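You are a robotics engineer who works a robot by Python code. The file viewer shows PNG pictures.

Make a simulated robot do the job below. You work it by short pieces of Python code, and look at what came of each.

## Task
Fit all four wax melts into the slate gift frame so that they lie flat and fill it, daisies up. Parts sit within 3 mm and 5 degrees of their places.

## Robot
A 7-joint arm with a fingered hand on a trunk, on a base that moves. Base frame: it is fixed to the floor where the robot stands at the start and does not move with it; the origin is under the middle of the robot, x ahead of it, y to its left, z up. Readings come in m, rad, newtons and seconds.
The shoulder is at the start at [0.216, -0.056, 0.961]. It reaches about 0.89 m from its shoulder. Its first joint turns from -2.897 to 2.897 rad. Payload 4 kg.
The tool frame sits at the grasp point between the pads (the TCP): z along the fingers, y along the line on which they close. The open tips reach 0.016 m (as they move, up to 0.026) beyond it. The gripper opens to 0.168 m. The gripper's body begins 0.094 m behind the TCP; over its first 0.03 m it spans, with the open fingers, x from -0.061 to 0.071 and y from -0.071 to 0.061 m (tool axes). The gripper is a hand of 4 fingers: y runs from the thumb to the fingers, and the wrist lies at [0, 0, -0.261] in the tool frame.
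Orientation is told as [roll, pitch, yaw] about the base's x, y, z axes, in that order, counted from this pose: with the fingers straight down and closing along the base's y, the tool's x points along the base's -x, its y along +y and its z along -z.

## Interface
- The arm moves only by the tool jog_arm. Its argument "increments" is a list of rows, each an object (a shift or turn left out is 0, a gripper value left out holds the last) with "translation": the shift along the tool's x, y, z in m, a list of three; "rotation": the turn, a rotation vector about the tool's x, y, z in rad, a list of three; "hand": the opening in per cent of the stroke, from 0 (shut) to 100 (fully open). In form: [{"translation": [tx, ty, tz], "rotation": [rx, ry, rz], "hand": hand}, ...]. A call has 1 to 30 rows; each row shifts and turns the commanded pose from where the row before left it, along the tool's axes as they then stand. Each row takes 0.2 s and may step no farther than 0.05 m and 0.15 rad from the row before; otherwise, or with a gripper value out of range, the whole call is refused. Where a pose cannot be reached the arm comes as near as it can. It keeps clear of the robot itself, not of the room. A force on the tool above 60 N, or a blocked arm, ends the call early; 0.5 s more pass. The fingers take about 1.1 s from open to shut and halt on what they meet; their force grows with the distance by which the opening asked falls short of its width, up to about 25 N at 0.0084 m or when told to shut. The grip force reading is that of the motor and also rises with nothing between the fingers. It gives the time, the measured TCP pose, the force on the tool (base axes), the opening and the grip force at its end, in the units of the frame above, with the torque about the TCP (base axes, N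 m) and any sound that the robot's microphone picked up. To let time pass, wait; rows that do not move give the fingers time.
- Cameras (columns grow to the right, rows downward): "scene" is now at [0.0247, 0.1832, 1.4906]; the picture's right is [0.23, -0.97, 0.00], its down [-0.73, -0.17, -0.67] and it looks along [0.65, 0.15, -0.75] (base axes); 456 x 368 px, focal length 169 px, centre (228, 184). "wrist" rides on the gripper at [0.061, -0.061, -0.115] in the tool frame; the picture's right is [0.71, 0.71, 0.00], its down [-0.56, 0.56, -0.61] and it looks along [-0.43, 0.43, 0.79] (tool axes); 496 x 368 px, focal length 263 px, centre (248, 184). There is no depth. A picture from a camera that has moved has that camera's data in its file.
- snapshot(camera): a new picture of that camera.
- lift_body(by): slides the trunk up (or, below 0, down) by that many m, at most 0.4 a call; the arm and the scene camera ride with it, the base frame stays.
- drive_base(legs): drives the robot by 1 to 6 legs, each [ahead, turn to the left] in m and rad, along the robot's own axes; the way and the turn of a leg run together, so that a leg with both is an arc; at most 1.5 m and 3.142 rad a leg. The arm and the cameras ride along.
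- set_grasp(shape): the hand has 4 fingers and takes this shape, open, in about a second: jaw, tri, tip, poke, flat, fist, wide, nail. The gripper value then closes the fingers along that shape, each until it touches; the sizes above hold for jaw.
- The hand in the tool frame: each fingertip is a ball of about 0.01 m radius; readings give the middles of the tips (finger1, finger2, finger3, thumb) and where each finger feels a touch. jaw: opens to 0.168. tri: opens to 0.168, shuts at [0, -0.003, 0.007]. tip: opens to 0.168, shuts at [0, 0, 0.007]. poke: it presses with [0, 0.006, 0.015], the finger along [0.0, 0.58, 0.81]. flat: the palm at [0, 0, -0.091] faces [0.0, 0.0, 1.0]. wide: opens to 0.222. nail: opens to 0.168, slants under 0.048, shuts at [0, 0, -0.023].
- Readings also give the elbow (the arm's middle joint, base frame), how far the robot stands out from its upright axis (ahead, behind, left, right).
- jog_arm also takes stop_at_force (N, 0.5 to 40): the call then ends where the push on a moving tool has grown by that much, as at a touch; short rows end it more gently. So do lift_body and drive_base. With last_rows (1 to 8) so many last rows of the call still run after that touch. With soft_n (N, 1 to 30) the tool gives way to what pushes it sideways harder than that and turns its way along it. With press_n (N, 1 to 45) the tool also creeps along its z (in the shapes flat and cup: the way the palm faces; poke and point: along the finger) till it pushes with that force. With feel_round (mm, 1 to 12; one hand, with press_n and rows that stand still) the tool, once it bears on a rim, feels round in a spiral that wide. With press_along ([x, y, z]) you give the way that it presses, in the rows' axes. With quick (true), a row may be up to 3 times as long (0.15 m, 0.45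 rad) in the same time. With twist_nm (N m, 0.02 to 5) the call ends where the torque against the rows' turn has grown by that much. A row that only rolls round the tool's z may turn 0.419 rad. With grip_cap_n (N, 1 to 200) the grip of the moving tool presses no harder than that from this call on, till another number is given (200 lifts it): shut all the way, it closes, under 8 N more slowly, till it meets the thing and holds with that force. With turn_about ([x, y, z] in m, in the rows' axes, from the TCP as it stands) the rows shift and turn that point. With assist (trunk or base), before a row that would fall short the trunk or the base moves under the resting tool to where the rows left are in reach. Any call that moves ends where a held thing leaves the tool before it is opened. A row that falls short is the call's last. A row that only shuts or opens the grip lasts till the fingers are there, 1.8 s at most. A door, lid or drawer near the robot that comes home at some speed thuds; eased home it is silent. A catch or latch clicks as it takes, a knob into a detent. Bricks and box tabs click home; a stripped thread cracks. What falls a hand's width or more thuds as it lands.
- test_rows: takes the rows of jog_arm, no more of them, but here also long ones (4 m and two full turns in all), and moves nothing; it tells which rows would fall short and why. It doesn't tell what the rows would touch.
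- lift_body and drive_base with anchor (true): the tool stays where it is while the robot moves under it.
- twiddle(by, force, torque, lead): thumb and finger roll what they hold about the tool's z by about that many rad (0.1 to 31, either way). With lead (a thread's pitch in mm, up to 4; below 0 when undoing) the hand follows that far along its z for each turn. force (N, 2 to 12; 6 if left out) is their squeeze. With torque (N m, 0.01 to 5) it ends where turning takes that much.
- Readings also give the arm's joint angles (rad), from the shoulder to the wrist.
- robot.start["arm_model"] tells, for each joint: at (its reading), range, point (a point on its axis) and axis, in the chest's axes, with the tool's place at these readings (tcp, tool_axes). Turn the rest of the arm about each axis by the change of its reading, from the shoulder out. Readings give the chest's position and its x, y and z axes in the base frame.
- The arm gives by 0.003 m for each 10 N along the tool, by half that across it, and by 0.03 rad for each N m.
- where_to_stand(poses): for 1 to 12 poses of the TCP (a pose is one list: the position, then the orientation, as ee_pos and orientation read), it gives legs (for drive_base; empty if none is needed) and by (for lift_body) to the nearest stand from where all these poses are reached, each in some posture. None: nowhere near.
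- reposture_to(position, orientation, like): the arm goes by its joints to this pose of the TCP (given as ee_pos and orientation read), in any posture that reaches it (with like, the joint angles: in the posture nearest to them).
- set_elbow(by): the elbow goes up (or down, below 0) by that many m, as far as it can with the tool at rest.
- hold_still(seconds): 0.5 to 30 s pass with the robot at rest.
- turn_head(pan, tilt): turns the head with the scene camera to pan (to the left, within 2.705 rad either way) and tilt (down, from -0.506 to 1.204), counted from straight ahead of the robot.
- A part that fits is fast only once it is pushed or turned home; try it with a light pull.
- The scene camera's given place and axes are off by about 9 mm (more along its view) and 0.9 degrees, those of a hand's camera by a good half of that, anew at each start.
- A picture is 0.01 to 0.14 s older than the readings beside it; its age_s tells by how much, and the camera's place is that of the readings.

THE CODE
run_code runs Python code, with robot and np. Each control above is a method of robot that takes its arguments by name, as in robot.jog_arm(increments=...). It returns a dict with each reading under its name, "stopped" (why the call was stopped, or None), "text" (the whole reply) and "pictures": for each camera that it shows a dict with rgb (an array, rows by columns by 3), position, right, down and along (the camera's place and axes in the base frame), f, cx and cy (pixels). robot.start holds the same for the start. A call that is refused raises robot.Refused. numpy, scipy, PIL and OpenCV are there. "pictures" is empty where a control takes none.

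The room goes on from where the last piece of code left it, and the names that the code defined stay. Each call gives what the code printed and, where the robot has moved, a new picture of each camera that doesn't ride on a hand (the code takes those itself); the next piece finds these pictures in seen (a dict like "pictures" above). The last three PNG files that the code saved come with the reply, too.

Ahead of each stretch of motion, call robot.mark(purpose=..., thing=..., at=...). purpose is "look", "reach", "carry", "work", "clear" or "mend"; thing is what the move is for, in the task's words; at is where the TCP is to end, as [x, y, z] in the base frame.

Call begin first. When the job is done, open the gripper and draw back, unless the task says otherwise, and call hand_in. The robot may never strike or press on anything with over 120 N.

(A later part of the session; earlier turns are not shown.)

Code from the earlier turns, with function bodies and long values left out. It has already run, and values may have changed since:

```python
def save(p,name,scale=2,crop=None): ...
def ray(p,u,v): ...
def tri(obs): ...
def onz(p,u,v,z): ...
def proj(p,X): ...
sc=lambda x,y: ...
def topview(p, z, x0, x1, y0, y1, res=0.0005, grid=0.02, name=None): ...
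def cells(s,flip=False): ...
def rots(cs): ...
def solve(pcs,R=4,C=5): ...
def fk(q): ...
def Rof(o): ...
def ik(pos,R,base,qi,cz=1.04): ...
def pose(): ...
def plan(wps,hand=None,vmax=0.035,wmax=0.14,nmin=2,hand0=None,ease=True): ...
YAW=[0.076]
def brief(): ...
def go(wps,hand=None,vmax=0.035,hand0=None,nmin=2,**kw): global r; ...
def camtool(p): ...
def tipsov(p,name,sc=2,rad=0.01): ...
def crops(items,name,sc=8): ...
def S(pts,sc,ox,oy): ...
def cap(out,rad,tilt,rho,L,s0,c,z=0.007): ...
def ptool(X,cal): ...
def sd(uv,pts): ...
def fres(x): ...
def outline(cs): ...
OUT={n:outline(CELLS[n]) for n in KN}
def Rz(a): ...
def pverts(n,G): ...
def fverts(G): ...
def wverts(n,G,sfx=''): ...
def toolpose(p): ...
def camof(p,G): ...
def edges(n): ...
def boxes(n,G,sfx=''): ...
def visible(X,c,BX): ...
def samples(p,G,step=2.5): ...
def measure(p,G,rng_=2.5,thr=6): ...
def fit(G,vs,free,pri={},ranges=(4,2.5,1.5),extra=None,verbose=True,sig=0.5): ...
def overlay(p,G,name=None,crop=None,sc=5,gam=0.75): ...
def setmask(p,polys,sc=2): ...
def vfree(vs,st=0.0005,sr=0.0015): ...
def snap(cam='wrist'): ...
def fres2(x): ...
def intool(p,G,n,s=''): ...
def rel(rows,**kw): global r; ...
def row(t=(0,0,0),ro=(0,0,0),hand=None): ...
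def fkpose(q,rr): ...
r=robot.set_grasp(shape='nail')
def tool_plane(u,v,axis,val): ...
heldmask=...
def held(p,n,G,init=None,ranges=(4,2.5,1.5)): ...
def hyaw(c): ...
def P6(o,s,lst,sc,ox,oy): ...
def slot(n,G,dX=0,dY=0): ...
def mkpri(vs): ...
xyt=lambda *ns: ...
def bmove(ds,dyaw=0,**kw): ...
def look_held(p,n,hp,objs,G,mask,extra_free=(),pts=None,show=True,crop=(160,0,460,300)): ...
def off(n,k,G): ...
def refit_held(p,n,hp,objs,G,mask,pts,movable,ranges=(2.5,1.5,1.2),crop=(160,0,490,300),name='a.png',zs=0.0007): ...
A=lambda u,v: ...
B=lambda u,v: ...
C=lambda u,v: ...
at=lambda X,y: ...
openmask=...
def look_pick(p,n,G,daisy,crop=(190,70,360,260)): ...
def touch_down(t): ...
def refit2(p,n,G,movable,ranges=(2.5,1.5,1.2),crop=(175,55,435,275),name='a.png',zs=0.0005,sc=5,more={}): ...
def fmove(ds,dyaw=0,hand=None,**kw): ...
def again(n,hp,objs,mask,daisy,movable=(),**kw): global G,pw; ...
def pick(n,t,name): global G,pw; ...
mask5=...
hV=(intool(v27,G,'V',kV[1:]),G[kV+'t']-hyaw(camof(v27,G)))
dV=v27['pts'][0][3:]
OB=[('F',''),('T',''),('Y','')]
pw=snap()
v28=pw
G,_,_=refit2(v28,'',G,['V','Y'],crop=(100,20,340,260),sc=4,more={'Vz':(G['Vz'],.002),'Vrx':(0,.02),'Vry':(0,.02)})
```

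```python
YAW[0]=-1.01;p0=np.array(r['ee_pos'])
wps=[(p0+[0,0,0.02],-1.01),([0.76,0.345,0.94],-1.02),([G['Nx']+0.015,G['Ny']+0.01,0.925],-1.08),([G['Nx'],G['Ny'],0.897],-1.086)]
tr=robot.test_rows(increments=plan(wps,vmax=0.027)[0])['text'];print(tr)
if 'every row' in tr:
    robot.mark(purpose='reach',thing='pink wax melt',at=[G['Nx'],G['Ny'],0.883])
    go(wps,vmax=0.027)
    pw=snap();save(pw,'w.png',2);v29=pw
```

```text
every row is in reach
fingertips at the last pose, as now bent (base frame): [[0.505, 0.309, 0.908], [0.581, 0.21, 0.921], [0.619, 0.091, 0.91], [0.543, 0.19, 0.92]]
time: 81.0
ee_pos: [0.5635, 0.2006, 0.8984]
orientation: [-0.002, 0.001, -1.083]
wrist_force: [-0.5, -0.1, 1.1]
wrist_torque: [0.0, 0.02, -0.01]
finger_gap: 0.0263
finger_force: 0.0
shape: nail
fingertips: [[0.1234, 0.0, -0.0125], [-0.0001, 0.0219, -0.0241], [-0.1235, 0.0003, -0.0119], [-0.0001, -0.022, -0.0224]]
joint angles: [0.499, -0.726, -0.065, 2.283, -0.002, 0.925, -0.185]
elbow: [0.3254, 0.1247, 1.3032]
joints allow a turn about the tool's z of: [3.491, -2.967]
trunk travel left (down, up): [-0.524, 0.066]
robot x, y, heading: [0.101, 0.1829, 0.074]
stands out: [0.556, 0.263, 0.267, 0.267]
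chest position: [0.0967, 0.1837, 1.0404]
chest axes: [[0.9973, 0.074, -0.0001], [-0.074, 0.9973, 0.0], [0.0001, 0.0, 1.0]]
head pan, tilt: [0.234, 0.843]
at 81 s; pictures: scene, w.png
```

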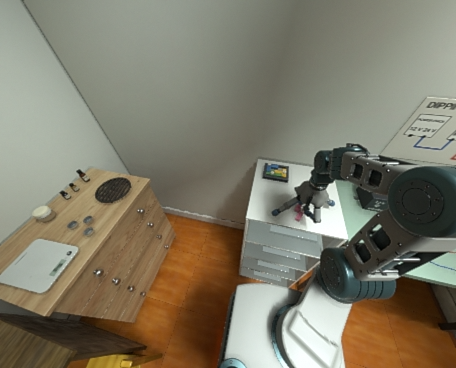

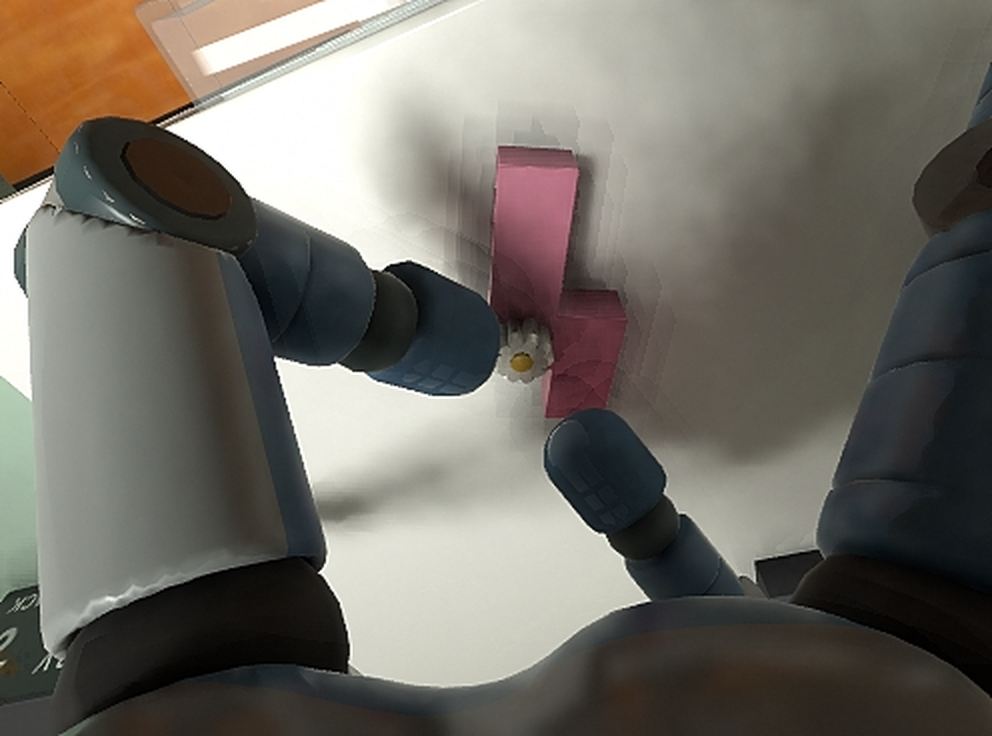

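```python
G,t=look_pick(v29,'N',G,(521,362),crop=(190,50,350,230))
import shutil;shutil.copy('a.png','b.png')
if abs(t[0])<0.003 and abs(t[1])<0.003 and abs(t[2]-0.005)<0.003:
    v30,v31=pick('N',t,'pink wax melt')
```

```text
Nx=563.44(0.69) Ny=201.23(0.68) Nt=1219.37(2.55)
rms px [(41, 169, 0.28)]
in tool [0.0001 0.0006 0.0065] rel yaw 2.302629051097024 e [0.563  0.2009 0.8992] [-0.0, -0.0, 0.6, -0.7, 0.5, -0.0]
a.png (190, 50, 350, 230) 5
time: 82.9
ee_pos: [0.5631, 0.2, 0.8814]
orientation: [0.0, 0.001, -1.083]
wrist_force: [-0.7, 0.8, 3.0]
wrist_torque: [0.03, -0.03, 0.03]
finger_gap: 0.0252
finger_force: 0.1
shape: nail
fingertips: [[0.1234, 0.0, -0.0125], [-0.0005, 0.0208, -0.0239], [-0.1235, 0.0003, -0.0119], [-0.0001, -0.022, -0.0224]]
touch: [-, [-0.0004, 0.0161, -0.0138], -, -]
joint angles: [0.497, -0.723, -0.026, 2.314, -0.002, 0.857, -0.185]
elbow: [0.335, 0.1334, 1.3035]
joints allow a turn about the tool's z of: [3.491, -2.967]
trunk travel left (down, up): [-0.524, 0.066]
robot x, y, heading: [0.101, 0.1829, 0.074]
stands out: [0.556, 0.263, 0.267, 0.267]
chest position: [0.0965, 0.1837, 1.0404]
chest axes: [[0.9973, 0.074, 0.0], [-0.074, 0.9973, 0.0], [0.0, 0.0, 1.0]]
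head pan, tilt: [0.234, 0.843]
stopped in row 6: the force on the tool changed by as much as was asked; the commanded pose now lies on the row's line, as far along as the tool got

rms px [(42, 158, 0.3)]
[-0.0003  0.0003 -0.011 ]
time: 83.6
ee_pos: [0.5631, 0.2, 0.8812]
orientation: [0.0, 0.001, -1.083]
wrist_force: [0.3, 0.4, 2.3]
wrist_torque: [0.03, -0.02, -0.01]
finger_gap: 0.0179
finger_force: 0.1
shape: nail
fingertips: [[0.1234, 0.0, -0.0125], [0.0002, 0.0146, -0.0243], [-0.1235, 0.0003, -0.0119], [-0.0001, -0.022, -0.0224]]
touch: [-, [0.0017, 0.0092, -0.0153], -, -]
joint angles: [0.497, -0.723, -0.026, 2.313, -0.002, 0.857, -0.185]
elbow: [0.335, 0.1334, 1.3035]
joints allow a turn about the tool's z of: [3.491, -2.967]
trunk travel left (down, up): [-0.524, 0.066]
robot x, y, heading: [0.101, 0.1829, 0.074]
stands out: [0.55, 0.263, 0.267, 0.267]
chest position: [0.0965, 0.1838, 1.0404]
chest axes: [[0.9973, 0.074, 0.0], [-0.074, 0.9973, -0.0001], [0.0, 0.0001, 1.0]]
head pan, tilt: [0.234, 0.843]
time: 84.8
ee_pos: [0.5628, 0.2005, 0.9031]
orientation: [0.0, 0.001, -1.083]
wrist_force: [-0.1, -0.6, -0.3]
wrist_torque: [-0.04, 0.01, 0.0]
finger_gap: 0.0
finger_force: 0.0
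shape: nail
fingertips: [[0.1234, 0.0, -0.0125], [0.0002, 0.0056, -0.0236], [-0.1235, 0.0003, -0.0119], [-0.0004, -0.0118, -0.0232]]
joint angles: [0.496, -0.723, -0.077, 2.283, -0.002, 0.937, -0.185]
elbow: [0.3206, 0.1262, 1.3053]
joints allow a turn about the tool's z of: [3.491, -2.967]
trunk travel left (down, up): [-0.524, 0.066]
robot x, y, heading: [0.1009, 0.1829, 0.074]
stands out: [0.541, 0.263, 0.267, 0.267]
chest position: [0.0966, 0.1837, 1.0404]
chest axes: [[0.9973, 0.074, -0.0001], [-0.074, 0.9973, 0.0], [0.0001, 0.0, 1.0]]
head pan, tilt: [0.234, 0.843]
at 85 s; pictures: scene, b.png, a.png
```

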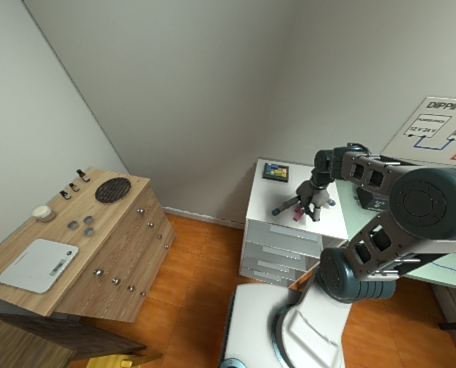

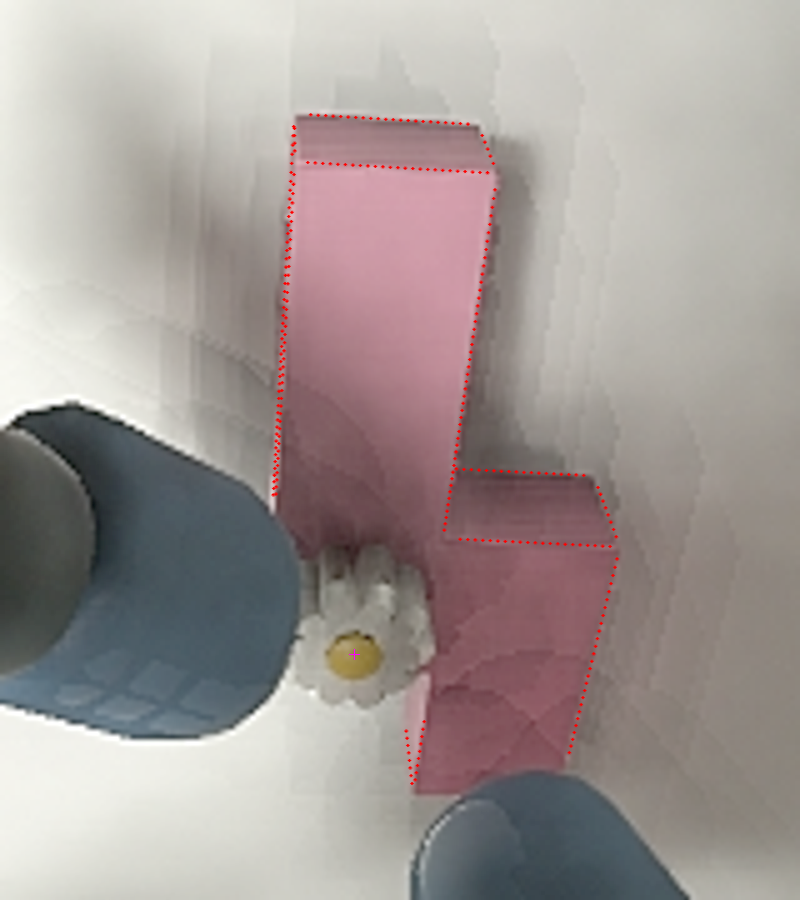

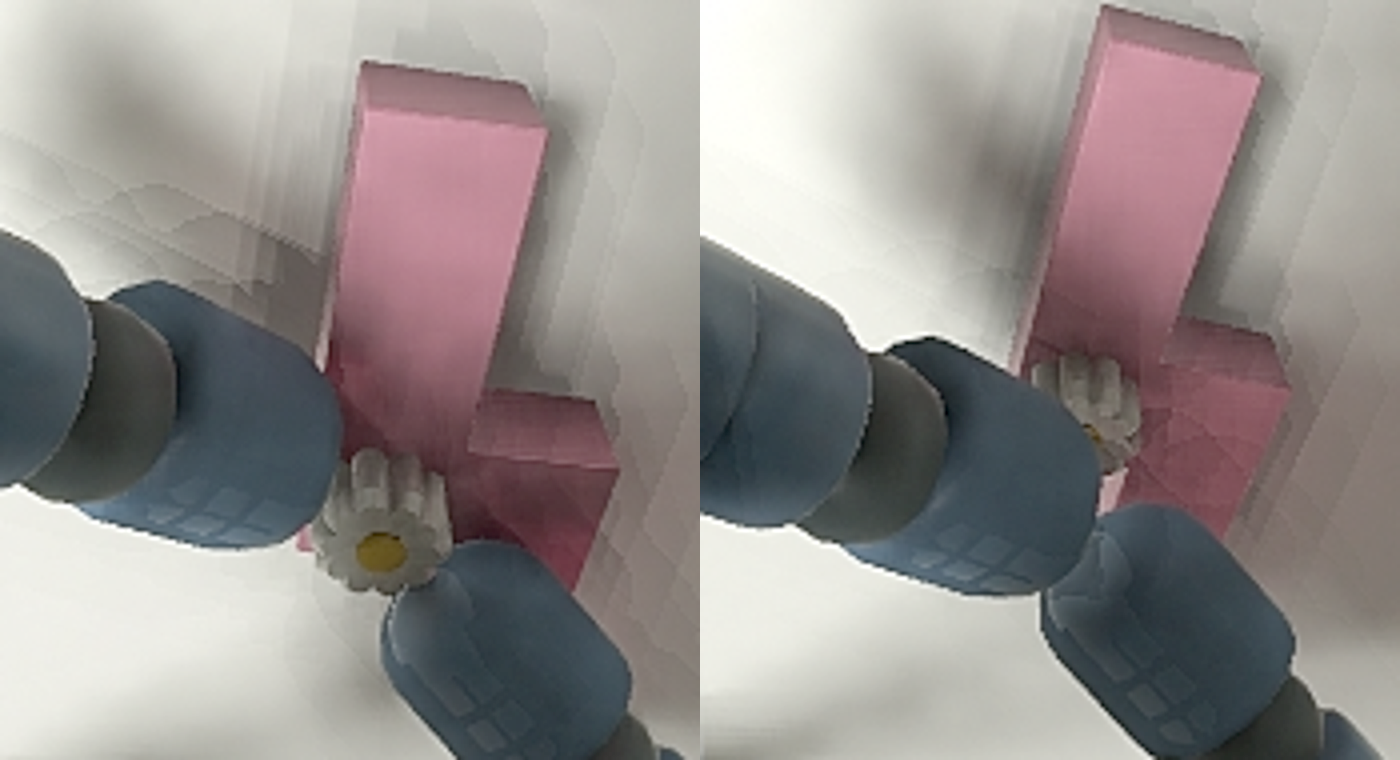

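```python
shutmask=[[(0,736),(55,610),(78,270),(122,195),(135,155),(175,140),(250,165),(300,220),(410,285),(420,295),(450,285),(505,315),(532,355),(520,405),(490,420),(400,398),(365,383),(305,375),(340,510),(365,640),(345,736)],[(497,420),(530,372),(570,368),(632,440),(750,565),(765,595),(600,600),(560,500)],openmask[2],openmask[3]]
setmask(v31,shutmask);v31['objs']=[('N','')]
Vn=proj(camof(v31,G),wverts('N',G));print(OUT['N'][0].tolist());print(((Vn-[165,60])*4+[700,0]).round().tolist())
```

```text
[[-2.5, -0.5], [0.5, -0.5], [0.5, 0.5], [1.5, 0.5], [1.5, 1.5], [-0.5, 1.5], [-0.5, 0.5], [-2.5, 0.5]]
[[1038.0, 85.0], [1015.0, 480.0], [1145.0, 486.0], [1130.0, 582.0], [1244.0, 587.0], [1292.0, 387.0], [1154.0, 380.0], [1196.0, 94.0], [1037.0, 48.0], [1017.0, 421.0], [1137.0, 427.0], [1124.0, 520.0], [1229.0, 525.0], [1272.0, 332.0], [1144.0, 325.0], [1181.0, 56.0], [1085.0, 471.0]]
at 85 s; pictures: none, as the robot has not moved
```

```python
ox=165-700/4
v31['pts']=P6('N','',[(0,1108,42),(7,1261,74),(6,1160,362),(5,1289,388),(8,1102,4)],4,ox,60)
G=fit(G,[v31],xyt('N'),{},ranges=(0,));v31['pts']=[]
pv=vfree([v31],0.0005,0.002);G=fit(G,[v31],xyt('N')+list(pv),pv,ranges=(2,1.5,1.2))
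t=intool(v31,G,'N');print(t,G['Nt']-hyaw(camof(v31,G)));overlay(v31,G,'a.png',(190,40,350,220),5);
```

```text
Nx=558.77(0.15) Ny=201.78(0.17) Nt=1041.36(4.82)
rms px [(44, 10, 0.51)]
Nx=558.69(0.51) Ny=201.83(0.50) Nt=1039.64(2.79)
rms px [(44, 157, 0.2)]
[ 0.0027 -0.0028  0.0099] 2.1233776899205363
a.png (190, 40, 350, 220) 5
at 85 s; pictures: a.png
```

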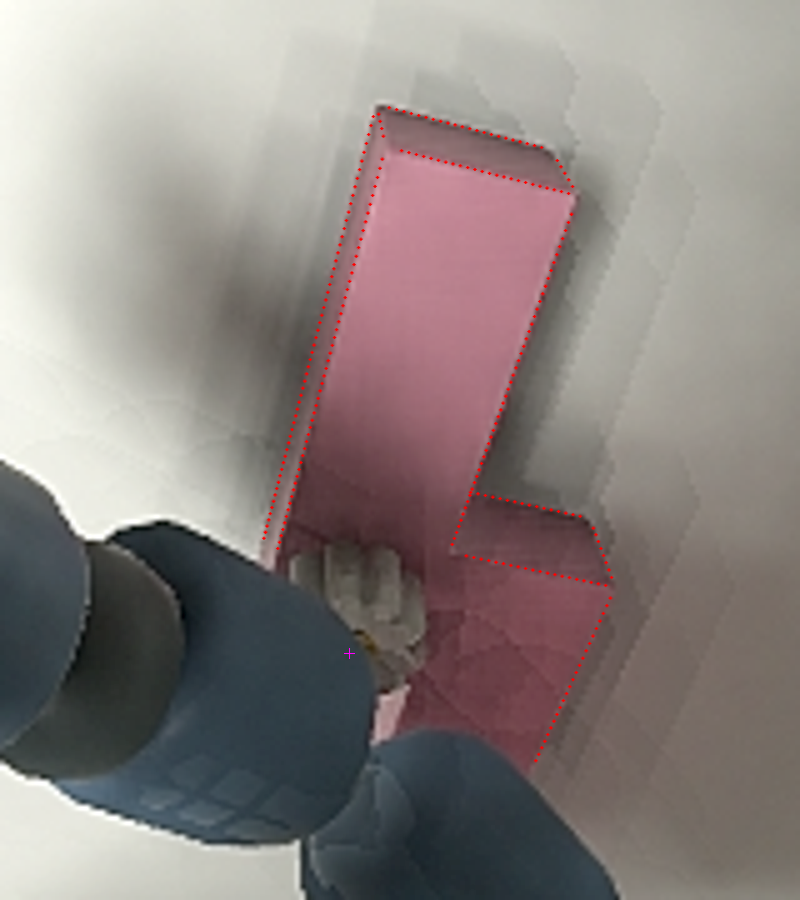

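```python
robot.mark(purpose='mend',thing='pink wax melt',at=[G['Nx'],G['Ny'],0.882])
rel([row((t[0],t[1],0.0),(0,0,0.09),hand=15),row((0,0,0.002),(0,0,0.09)),row((0,0,0.002)),row()])
pw=snap();v32=pw;setmask(pw,openmask);pw['objs']=[('N','')];pv=vfree([pw],0.001,0.003);G=fit(G,[pw],list(pv),pv,ranges=(3,1.5));t=intool(pw,G,'N');print(t,G['Nt']-hyaw(camof(pw,G)))
if r['finger_gap']>0.023:
    touch_down(t)
    pw=snap();setmask(pw,openmask);pw['objs']=[('N','')];pv=vfree([pw],0.001,0.003);G=fit(G,[pw],list(pv),pv,ranges=(3,1.5));t=intool(pw,G,'N');print(t)
    if r['stopped'] and abs(t[0])<0.002 and abs(t[1])<0.003 and t[2]<-0.009:
        rel([row(hand=0),row(),row(),row(),row()],grip_cap_n=6,press_n=2)
pw=snap();v33=pw;crops([(pw,(190,50,350,250))],'a.png',5)
```

```text
time: 85.9
ee_pos: [0.5601, 0.2017, 0.8989]
orientation: [-0.003, -0.001, -1.271]
wrist_force: [0.2, -1.0, 0.0]
wrist_torque: [-0.02, -0.01, 0.02]
finger_gap: 0.0245
finger_force: 0.1
shape: nail
fingertips: [[0.1234, 0.0, -0.0125], [-0.0003, 0.0228, -0.0221], [-0.1235, 0.0003, -0.0119], [-0.0002, -0.0218, -0.0223]]
joint angles: [0.469, -0.688, -0.087, 2.309, -0.002, 0.922, -0.009]
elbow: [0.3221, 0.1306, 1.306]
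joints allow a turn about the tool's z of: [3.316, -3.142]
trunk travel left (down, up): [-0.524, 0.066]
robot x, y, heading: [0.101, 0.1829, 0.074]
stands out: [0.556, 0.263, 0.267, 0.267]
chest position: [0.0966, 0.1837, 1.0404]
chest axes: [[0.9973, 0.074, -0.0001], [-0.074, 0.9973, 0.0], [0.0001, 0.0, 1.0]]
head pan, tilt: [0.234, 0.843]

rms px [(45, 172, 0.31)]
[ 0.0006 -0.0014  0.0064] 2.3081340996154287
time: 87.7
ee_pos: [0.5581, 0.203, 0.8821]
orientation: [-0.002, 0.0, -1.266]
wrist_force: [0.2, 0.6, 0.2]
wrist_torque: [-0.03, 0.01, 0.02]
finger_gap: 0.0259
finger_force: 0.1
shape: nail
fingertips: [[0.1234, 0.0, -0.0125], [0.0001, 0.0223, -0.0235], [-0.1235, 0.0003, -0.0119], [-0.0002, -0.0218, -0.0223]]
joint angles: [0.466, -0.689, -0.058, 2.344, -0.002, 0.857, -0.005]
elbow: [0.3289, 0.1309, 1.2999]
joints allow a turn about the tool's z of: [3.316, -3.142]
trunk travel left (down, up): [-0.524, 0.066]
robot x, y, heading: [0.1009, 0.1829, 0.074]
stands out: [0.554, 0.263, 0.267, 0.267]
chest position: [0.0966, 0.1837, 1.0404]
chest axes: [[0.9973, 0.074, 0.0], [-0.074, 0.9973, 0.0], [0.0, 0.0, 1.0]]
head pan, tilt: [0.234, 0.843]
stopped in row 6: the force on the tool changed by as much as was asked; the commanded pose now lies on the row's line, as far along as the tool got

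rms px [(46, 151, 0.3)]
[-0.001   0.0001 -0.01  ]
time: 89.7
ee_pos: [0.5583, 0.203, 0.8825]
orientation: [0.0, 0.0, -1.266]
wrist_force: [-0.9, 0.4, 5.1]
mean force: [-0.01, -0.17, 2.25]
wrist_torque: [0.02, -0.01, -0.02]
finger_gap: 0.0129
finger_force: 5.9
shape: nail
fingertips: [[0.1138, 0.0009, -0.0043], [-0.0006, 0.0155, -0.0234], [-0.1149, -0.0003, -0.0049], [0.0005, -0.0153, -0.0235]]
touch: [[0.1136, -0.0004, 0.0023], [-0.0011, 0.0076, -0.0226], [-0.1147, 0.0, 0.003], [0.0004, -0.0082, -0.0229]]
joint angles: [0.464, -0.689, -0.058, 2.342, 0.0, 0.857, -0.005]
elbow: [0.3289, 0.1309, 1.2999]
joints allow a turn about the tool's z of: [3.316, -3.142]
trunk travel left (down, up): [-0.524, 0.066]
robot x, y, heading: [0.1009, 0.1829, 0.074]
stands out: [0.549, 0.263, 0.267, 0.267]
chest position: [0.0963, 0.1837, 1.0405]
chest axes: [[0.9973, 0.074, 0.0002], [-0.074, 0.9973, 0.0], [-0.0002, 0.0, 1.0]]
head pan, tilt: [0.234, 0.843]
at 90 s; pictures: scene, a.png
```

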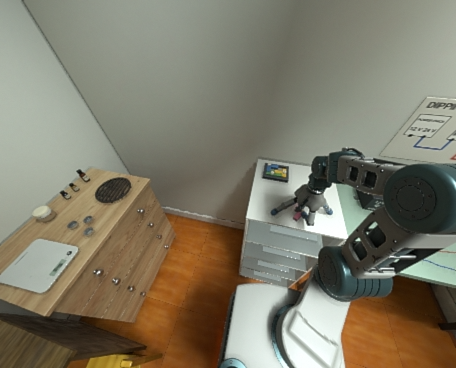

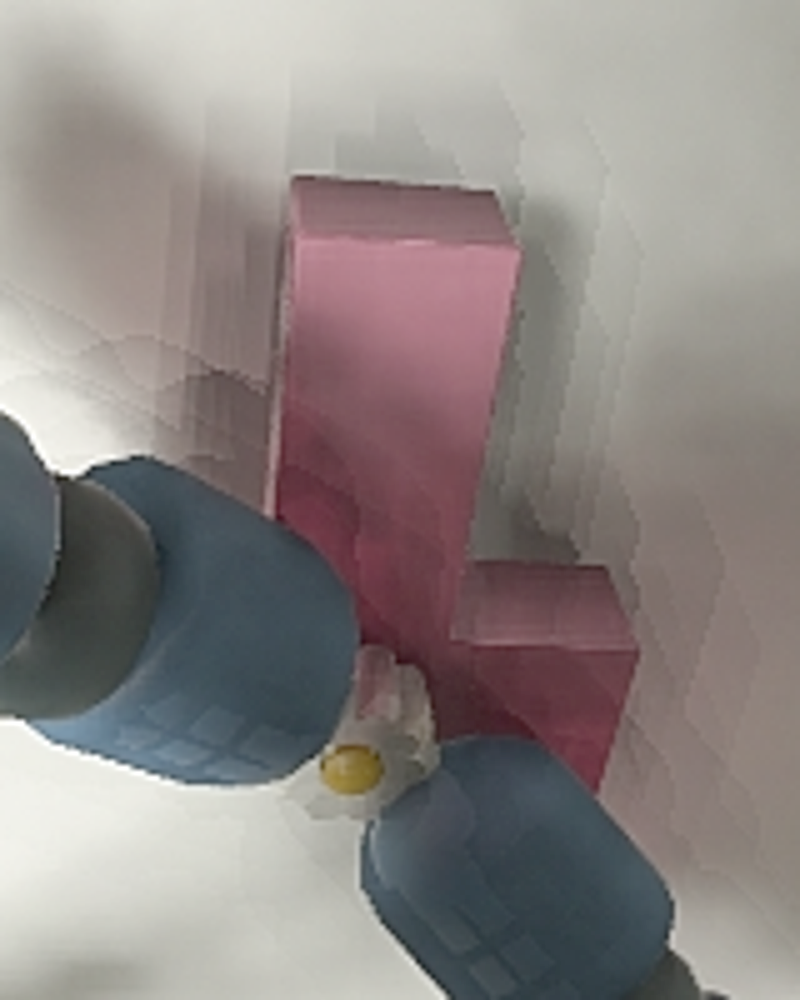

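```python
setmask(v33,heldmask);v33['objs']=[('N','')];dN=(190+352/5,50+769/5);v33['pts']=[('N','',-1,*dN)]
pv=vfree([v33],0.0005,0.002);G=fit(G,[v33],xyt('N')+list(pv),pv,ranges=(2.5,1.5,1.2))
hN=(intool(v33,G,'N'),G['Nt']-hyaw(camof(v33,G)));print(hN)
psi=G['Ft']-hN[1];tg=slot('N',G)-(Rof([0,0,psi])@hN[0])[:2]+[0.0008,0];print(psi,tg)
robot.mark(purpose='carry',thing='pink wax melt',at=[*tg,0.89])
rel([row((0,0,-0.005)),row((0,0,-0.008)),row((0,0,-0.008))])
if not r['stopped'] and r['finger_force']>4 and r['finger_gap']>0.011:
    YAW[0]=-1.266;p0=np.array(r['ee_pos'])
    go([(p0+[0.008,0.004,0.022],-1.32),([0.68,0.265,0.948],-1.85),([tg[0]-0.004,tg[1]-0.002,0.936],psi+0.02),([tg[0],tg[1],0.911],psi)],vmax=0.025)
pw=snap();save(pw,'w.png',2);v34=pw
```

```text
Nx=558.12(0.51) Ny=201.98(0.50) Nt=1013.75(2.69)
rms px [(47, 145, 0.3)]
(array([-0.0012,  0.    , -0.0107]), np.float64(2.2798072406999044))
-2.2298286782098455 [0.7823 0.3152]
time: 90.6
ee_pos: [0.5589, 0.2018, 0.9023]
orientation: [0.0, 0.0, -1.266]
wrist_force: [0.1, 0.7, -0.9]
wrist_torque: [-0.03, 0.02, -0.01]
finger_gap: 0.0129
finger_force: 5.5
shape: nail
fingertips: [[0.1, -0.0001, 0.0052], [-0.0006, 0.0155, -0.0234], [-0.1037, -0.0006, 0.0017], [0.0005, -0.0153, -0.0235]]
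touch: [-, [-0.0001, 0.0081, -0.0238], -, [0.0016, -0.0084, -0.0227]]
joint angles: [0.464, -0.688, -0.103, 2.313, 0.0, 0.932, -0.007]
elbow: [0.3196, 0.1293, 1.3025]
joints allow a turn about the tool's z of: [3.316, -3.142]
trunk travel left (down, up): [-0.524, 0.066]
robot x, y, heading: [0.1009, 0.1829, 0.074]
stands out: [0.548, 0.263, 0.267, 0.267]
chest position: [0.0966, 0.1838, 1.0404]
chest axes: [[0.9973, 0.074, -0.0001], [-0.074, 0.9973, 0.0], [0.0001, 0.0, 1.0]]
head pan, tilt: [0.234, 0.843]
time: 93.8
ee_pos: [0.7821, 0.3175, 0.9094]
orientation: [-0.001, 0.0, -2.233]
wrist_force: [-0.1, -0.1, -0.4]
wrist_torque: [0.0, 0.0, 0.0]
finger_gap: 0.0128
finger_force: 6.1
shape: nail
fingertips: [[0.0966, 0.0, 0.0047], [-0.0006, 0.0155, -0.0234], [-0.0982, 0.0002, 0.0044], [0.0005, -0.0153, -0.0235]]
touch: [-, [-0.0012, 0.0084, -0.0231], -, [0.0002, -0.0085, -0.0237]]
joint angles: [0.045, -0.232, 0.679, 1.196, 0.002, 1.267, 0.922]
elbow: [0.5097, 0.2421, 1.2234]
joints allow a turn about the tool's z of: [2.094, -4.014]
trunk travel left (down, up): [-0.524, 0.066]
robot x, y, heading: [0.1009, 0.1829, 0.074]
stands out: [0.774, 0.263, 0.267, 0.267]
chest position: [0.0965, 0.1838, 1.0404]
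chest axes: [[0.9973, 0.074, 0.0], [-0.074, 0.9973, -0.0001], [0.0, 0.0001, 1.0]]
head pan, tilt: [0.234, 0.843]
at 94 s; pictures: scene, w.png
```

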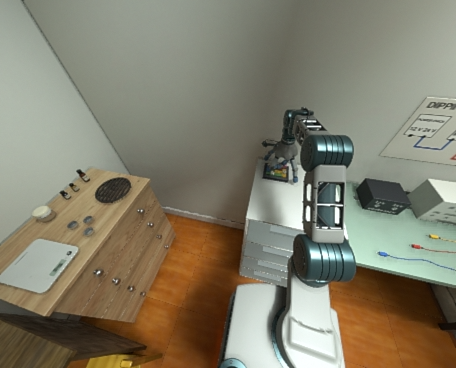

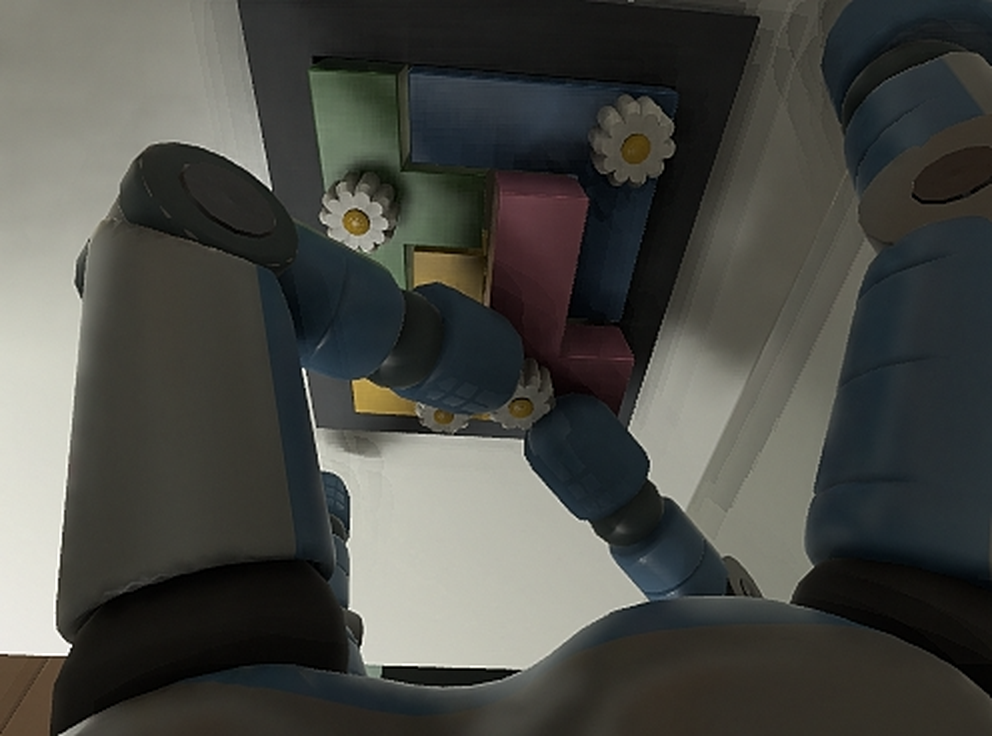

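```python
G['Vrx']=G['Vry']=0;G['Vz']=G['Yz']=G['Tz']=G['ff']+0.0011
OB=[('F',''),('T',''),('Y',''),('V','')]
setmask(v34,mask5);v34['objs']=list(OB);G,fr=held(v34,'N',G,hN);kN='Nh%d'%v34['id']
v34['pts']=[('N',kN[1:],-1,520/2,408/2),('V','',-1,635/2,149/2),('Y','',-1,355/2,222/2),('T','',-1,442/2,417/2)]
G,k,e=refit2(v34,'N',G,['F','T','Y','V'],crop=(115,0,385,230),sc=5,ranges=(2,1.5,1.2))
```

```text
Nh48x=781.31(0.71) Nh48y=317.37(0.71) Nh48z=28.15(0.18) Nh48t=31.50(3.47) Nh48rx=-13.72(4.76) Nh48ry=26.58(4.22) Fx=770.52(0.71) Fy=332.72(0.71) Ft=48.14(2.95) Tx=763.60(0.72) Ty=293.61(0.71) Tt=44.22(4.28) Yx=740.70(0.71) Yy=350.16(0.71) Yt=56.04(3.45) Vx=797.53(0.72) Vy=372.90(0.71) Vt=57.29(3.22)
rms px [(48, 700, 0.27)]
T off slot mm [ 0.699  -0.7517] yaw mrad -3.917460676766689 z 1.1000000000000003
Y off slot mm [-0.4597 -0.1322] yaw mrad 7.901876910321903 z 1.1000000000000003
V off slot mm [0.4267 0.8501] yaw mrad 9.147705555425587 z 1.1000000000000003
Nh48 off slot mm [0.5442 3.1366] yaw mrad -16.640229486197534 z 20.991302711847577
in tool [-0.0012 -0.0001 -0.0111] 2.264360980438004
e [0.7822 0.3182 0.9099] dv [-0.1, -0.0, 0.6, -0.7, -1.6, 0.0]
a.png (115, 0, 385, 230) 5
at 94 s; pictures: a.png
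```

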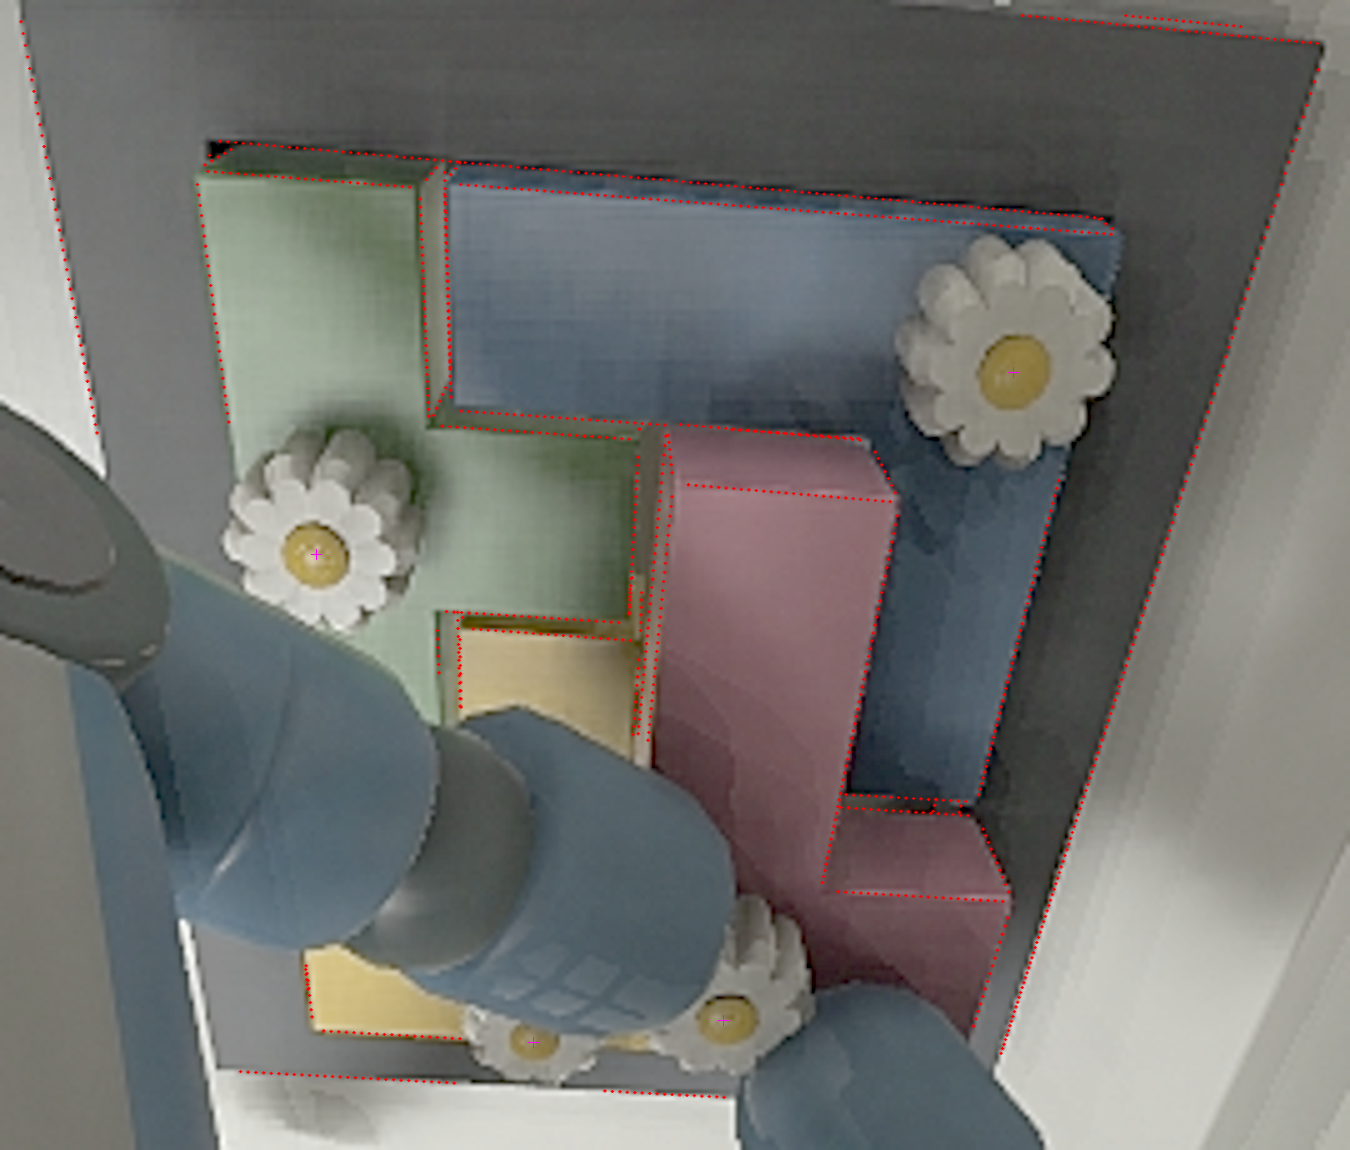

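```python
hN=(intool(v34,G,'N',kN[1:]),G[kN+'t']-hyaw(camof(v34,G)));dN=v34['pts'][0][3:]
R=Rof(r['orientation']);A_=Rz(G['Ft'])
rel([row(R.T@A_@[0.0004,-0.0014,-0.001],R.T@[0.008,-0.018,0.016]),row(R.T@A_@[0.0002,-0.0007,-0.0016])],stop_at_force=2.5)
k,e=again('N',hN,OB,mask5,dN,crop=(115,0,385,240),sc=4)
def bottom(k): 
    e=Rz(G['Ft']).T[:2,:2]@(np.array([G[k+'x']-0.02*G[k+'ry'],G[k+'y']+0.02*G[k+'rx']])-slot('N',G));print('bottom off',e*1000)
bottom(k)
```

```text
time: 94.5
ee_pos: [0.7825, 0.3134, 0.9072]
orientation: [0.011, 0.017, -2.214]
wrist_force: [-0.4, 0.3, -1.0]
wrist_torque: [-0.02, -0.01, 0.0]
finger_gap: 0.0128
finger_force: 6.2
shape: nail
fingertips: [[0.0966, 0.0, 0.0047], [-0.0006, 0.0155, -0.0234], [-0.0982, 0.0002, 0.0044], [0.0005, -0.0153, -0.0235]]
touch: [-, [-0.0013, 0.007, -0.0227], -, [0.0, -0.0077, -0.0228]]
joint angles: [0.058, -0.243, 0.658, 1.237, -0.002, 1.227, 0.902]
elbow: [0.5079, 0.2403, 1.2241]
joints allow a turn about the tool's z of: [2.094, -4.014]
trunk travel left (down, up): [-0.524, 0.066]
robot x, y, heading: [0.101, 0.1829, 0.074]
stands out: [0.773, 0.263, 0.267, 0.267]
chest position: [0.0967, 0.1839, 1.0404]
chest axes: [[0.9973, 0.074, -0.0002], [-0.074, 0.9973, -0.0001], [0.0001, 0.0001, 1.0]]
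head pan, tilt: [0.234, 0.843]
Nh49x=781.69(0.09) Nh49y=313.46(0.08) Nh49z=26.21(0.18) Nh49t=52.00(1.80) Nh49rx=-16.99(4.12) Nh49ry=16.35(3.77)
rms px [(49, 706, 0.26)]
Nh49 off slot mm [ 0.734 -0.785] yaw mrad 3.8577212922308313 z 19.044334687948083
in tool [-0.0014  0.0001 -0.0109] 2.2653802945268238
e [0.7826 0.3147 0.9081] dv [-0.0, 0.7, 1.0, 0.1, -2.9, 0.9]
a.png (115, 0, 385, 240) 4
bottom off [ 0.391  -1.1087]
at 95 s; pictures: scene, a.png
```

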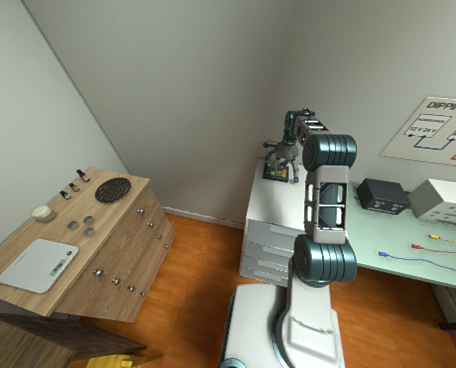

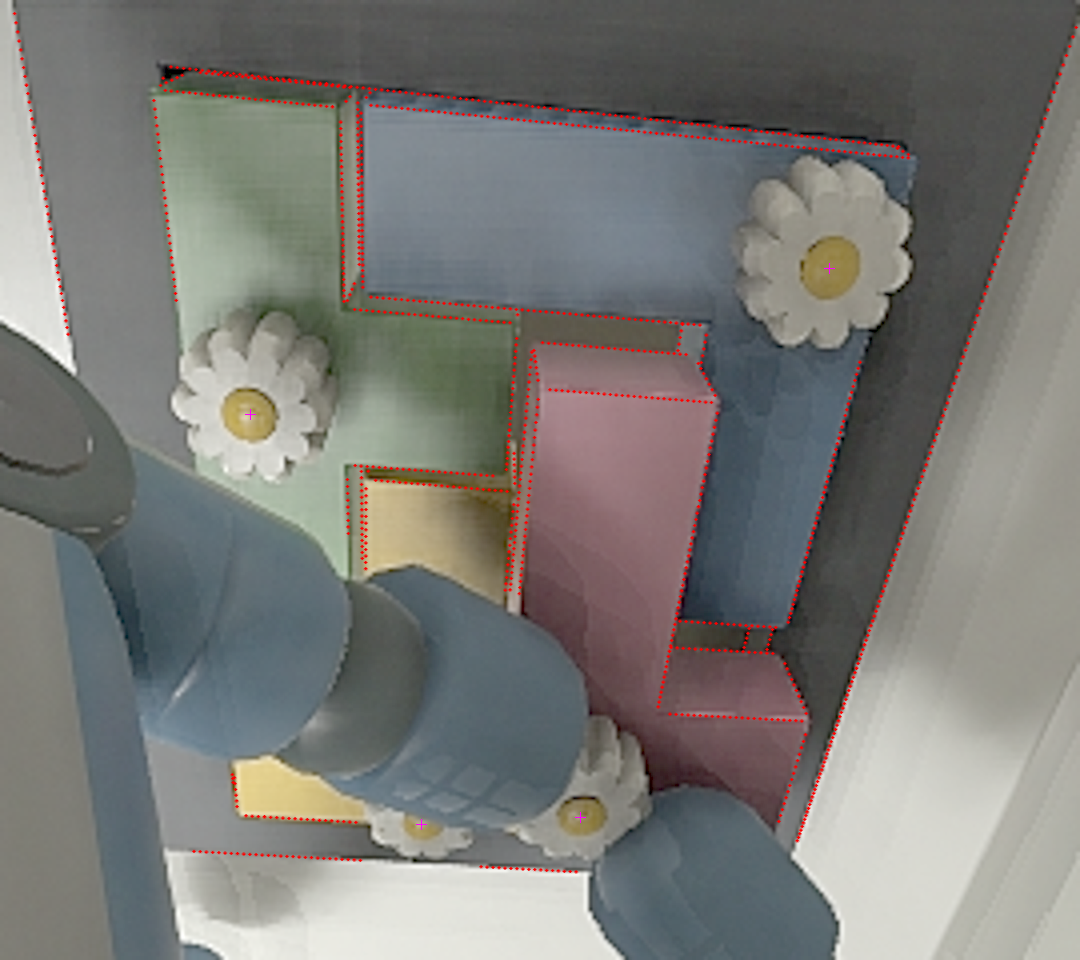

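```python
fmove([(0.2,1.5,-0.8),(0,0,-1.5),(0,0,-1.5),(0,0,-1.5)],stop_at_force=2)
k,e=again('N',hN,OB,mask5,dN,crop=(115,0,385,240),sc=4);bottom(k)
```

```text
time: 95.5
ee_pos: [0.7833, 0.3149, 0.9048]
orientation: [0.011, 0.017, -2.214]
wrist_force: [-0.3, -0.1, 0.1]
wrist_torque: [0.02, -0.01, 0.02]
finger_gap: 0.0128
finger_force: 5.9
shape: nail
fingertips: [[0.0966, 0.0, 0.0047], [-0.0006, 0.0155, -0.0234], [-0.0982, 0.0002, 0.0044], [0.0005, -0.0153, -0.0235]]
touch: [-, [-0.0008, 0.0083, -0.0233], -, [-0.0002, -0.0076, -0.0228]]
joint angles: [0.058, -0.243, 0.661, 1.243, 0.0, 1.218, 0.904]
elbow: [0.5037, 0.2431, 1.223]
joints allow a turn about the tool's z of: [2.094, -4.014]
trunk travel left (down, up): [-0.524, 0.066]
robot x, y, heading: [0.1009, 0.1829, 0.074]
stands out: [0.773, 0.263, 0.267, 0.267]
chest position: [0.0967, 0.1838, 1.0404]
chest axes: [[0.9973, 0.074, -0.0001], [-0.074, 0.9973, -0.0001], [0.0001, 0.0001, 1.0]]
head pan, tilt: [0.234, 0.843]
Nh50x=781.39(0.09) Nh50y=314.38(0.10) Nh50z=23.49(0.20) Nh50t=50.29(1.94) Nh50rx=-17.65(4.66) Nh50ry=19.46(4.03)
rms px [(50, 713, 0.25)]
Nh50 off slot mm [0.484  0.1501] yaw mrad 2.1486625996099824 z 16.327522164110714
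in tool [-0.0013  0.     -0.0111] 2.2654741695113327
e [0.7824 0.3155 0.9052] dv [-1.1, 0.4, 0.5, -1.0, -1.4, -1.1]
a.png (115, 0, 385, 240) 4
bottom off [ 0.0782 -0.1836]
at 96 s; pictures: scene, a.png
```

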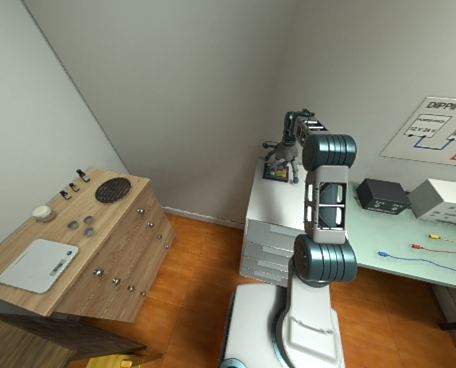

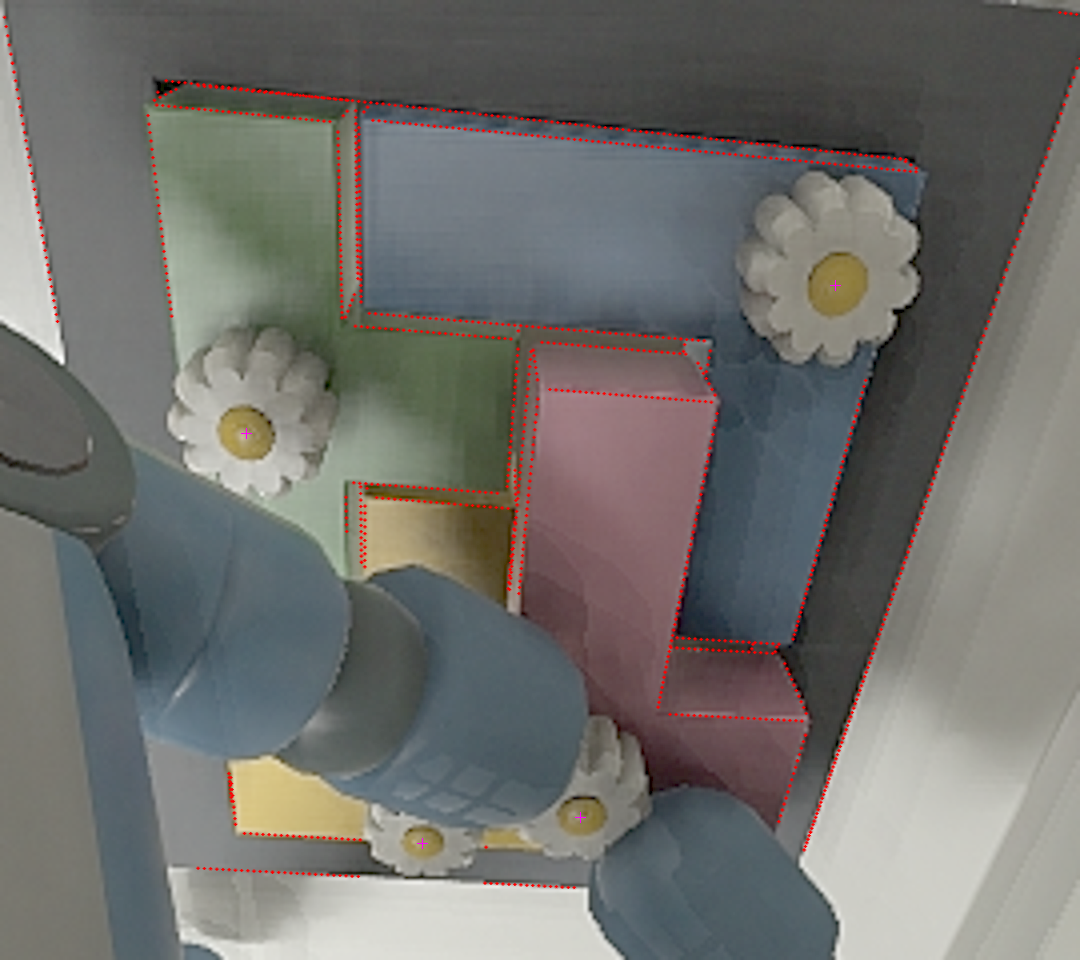

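```python
fmove([(0.2,0.5,-0.7),(0,0,-1.3),(0,0,-1.3)],stop_at_force=2)
k,e=again('N',hN,OB,mask5,dN,crop=(115,0,385,240),sc=4);bottom(k)
```

```text
time: 96.5
ee_pos: [0.7831, 0.3162, 0.9009]
orientation: [0.01, 0.015, -2.214]
wrist_force: [-0.5, 0.6, -0.3]
wrist_torque: [-0.02, 0.02, 0.02]
finger_gap: 0.0128
finger_force: 6.5
shape: nail
fingertips: [[0.0966, 0.0, 0.0047], [-0.0006, 0.0155, -0.0234], [-0.0982, 0.0002, 0.0044], [0.0005, -0.0153, -0.0235]]
touch: [-, [-0.0009, 0.0079, -0.0234], -, [-0.0004, -0.008, -0.0227]]
joint angles: [0.056, -0.243, 0.667, 1.246, 0.0, 1.211, 0.906]
elbow: [0.5089, 0.2411, 1.2242]
joints allow a turn about the tool's z of: [2.094, -4.014]
trunk travel left (down, up): [-0.524, 0.066]
robot x, y, heading: [0.1009, 0.1829, 0.074]
stands out: [0.774, 0.263, 0.267, 0.267]
chest position: [0.0966, 0.1838, 1.0404]
chest axes: [[0.9973, 0.074, -0.0001], [-0.074, 0.9973, 0.0], [0.0001, 0.0, 1.0]]
head pan, tilt: [0.234, 0.843]
Nh51x=781.58(0.10) Nh51y=315.96(0.11) Nh51z=19.80(0.18) Nh51t=53.08(2.15) Nh51rx=-14.25(6.16) Nh51ry=23.48(4.15)
rms px [(51, 708, 0.29)]
Nh51 off slot mm [0.7462 1.7207] yaw mrad 4.9410519246405675 z 12.635426534655778
in tool [-0.001  -0.0001 -0.0109] 2.268136753773005
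e [0.7825 0.3168 0.9017] dv [-0.3, 0.3, 1.0, -0.3, -4.4, -0.9]
a.png (115, 0, 385, 240) 4
bottom off [0.2634 1.4587]
at 97 s; pictures: scene, a.png
```

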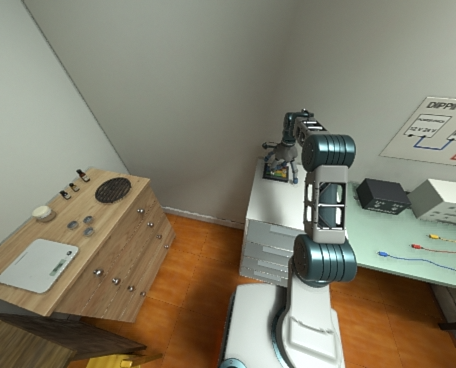

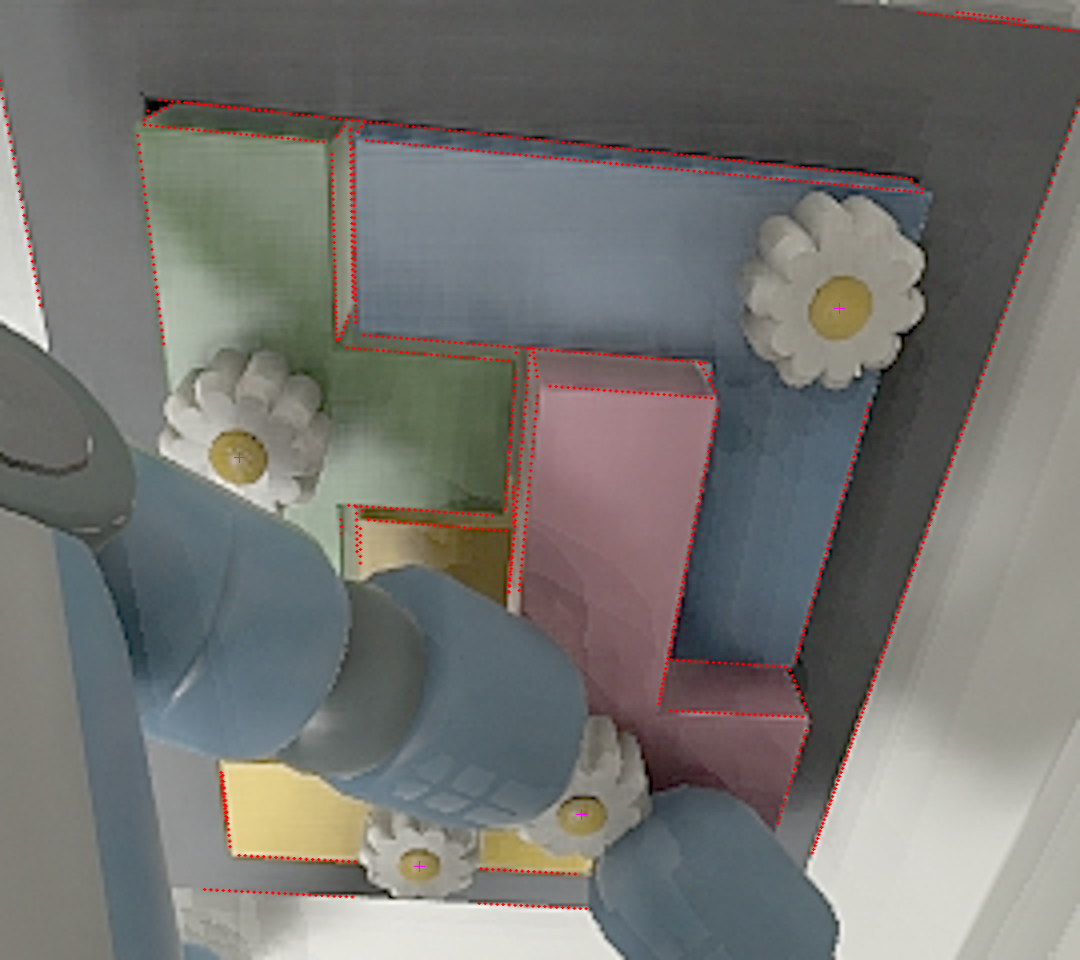

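```python
fmove([(-0.1,-0.6,-1.5)]+[(0,0,-2)]*4+[(0,0,-1.5)]*2,stop_at_force=2.5)
pw=snap();v35=pw;crops([(pw,(110,0,400,260))],'a.png',4)
```

```text
time: 98.2
ee_pos: [0.7821, 0.3147, 0.8935]
orientation: [0.013, 0.012, -2.215]
wrist_force: [0.7, 1.0, 0.5]
wrist_torque: [-0.06, 0.06, 0.0]
finger_gap: 0.0128
finger_force: 6.2
shape: nail
fingertips: [[0.0966, 0.0, 0.0047], [-0.0006, 0.0155, -0.0234], [-0.098, -0.0004, 0.0034], [0.0005, -0.0153, -0.0235]]
touch: [-, [-0.001, 0.0081, -0.023], [-0.0978, 0.0003, 0.0136], [0.0001, -0.0084, -0.0229]]
joint angles: [0.056, -0.244, 0.675, 1.257, 0.005, 1.192, 0.901]
elbow: [0.5073, 0.2413, 1.2231]
joints allow a turn about the tool's z of: [2.269, -4.014]
trunk travel left (down, up): [-0.524, 0.066]
robot x, y, heading: [0.101, 0.1829, 0.074]
stands out: [0.774, 0.263, 0.267, 0.267]
chest position: [0.0966, 0.1838, 1.0404]
chest axes: [[0.9973, 0.074, 0.0], [-0.074, 0.9973, -0.0001], [0.0, 0.0001, 1.0]]
head pan, tilt: [0.234, 0.843]
stopped in row 6: the force on the tool changed by as much as was asked; the commanded pose now lies on the row's line, as far along as the tool got
at 98 s; pictures: scene, a.png
```

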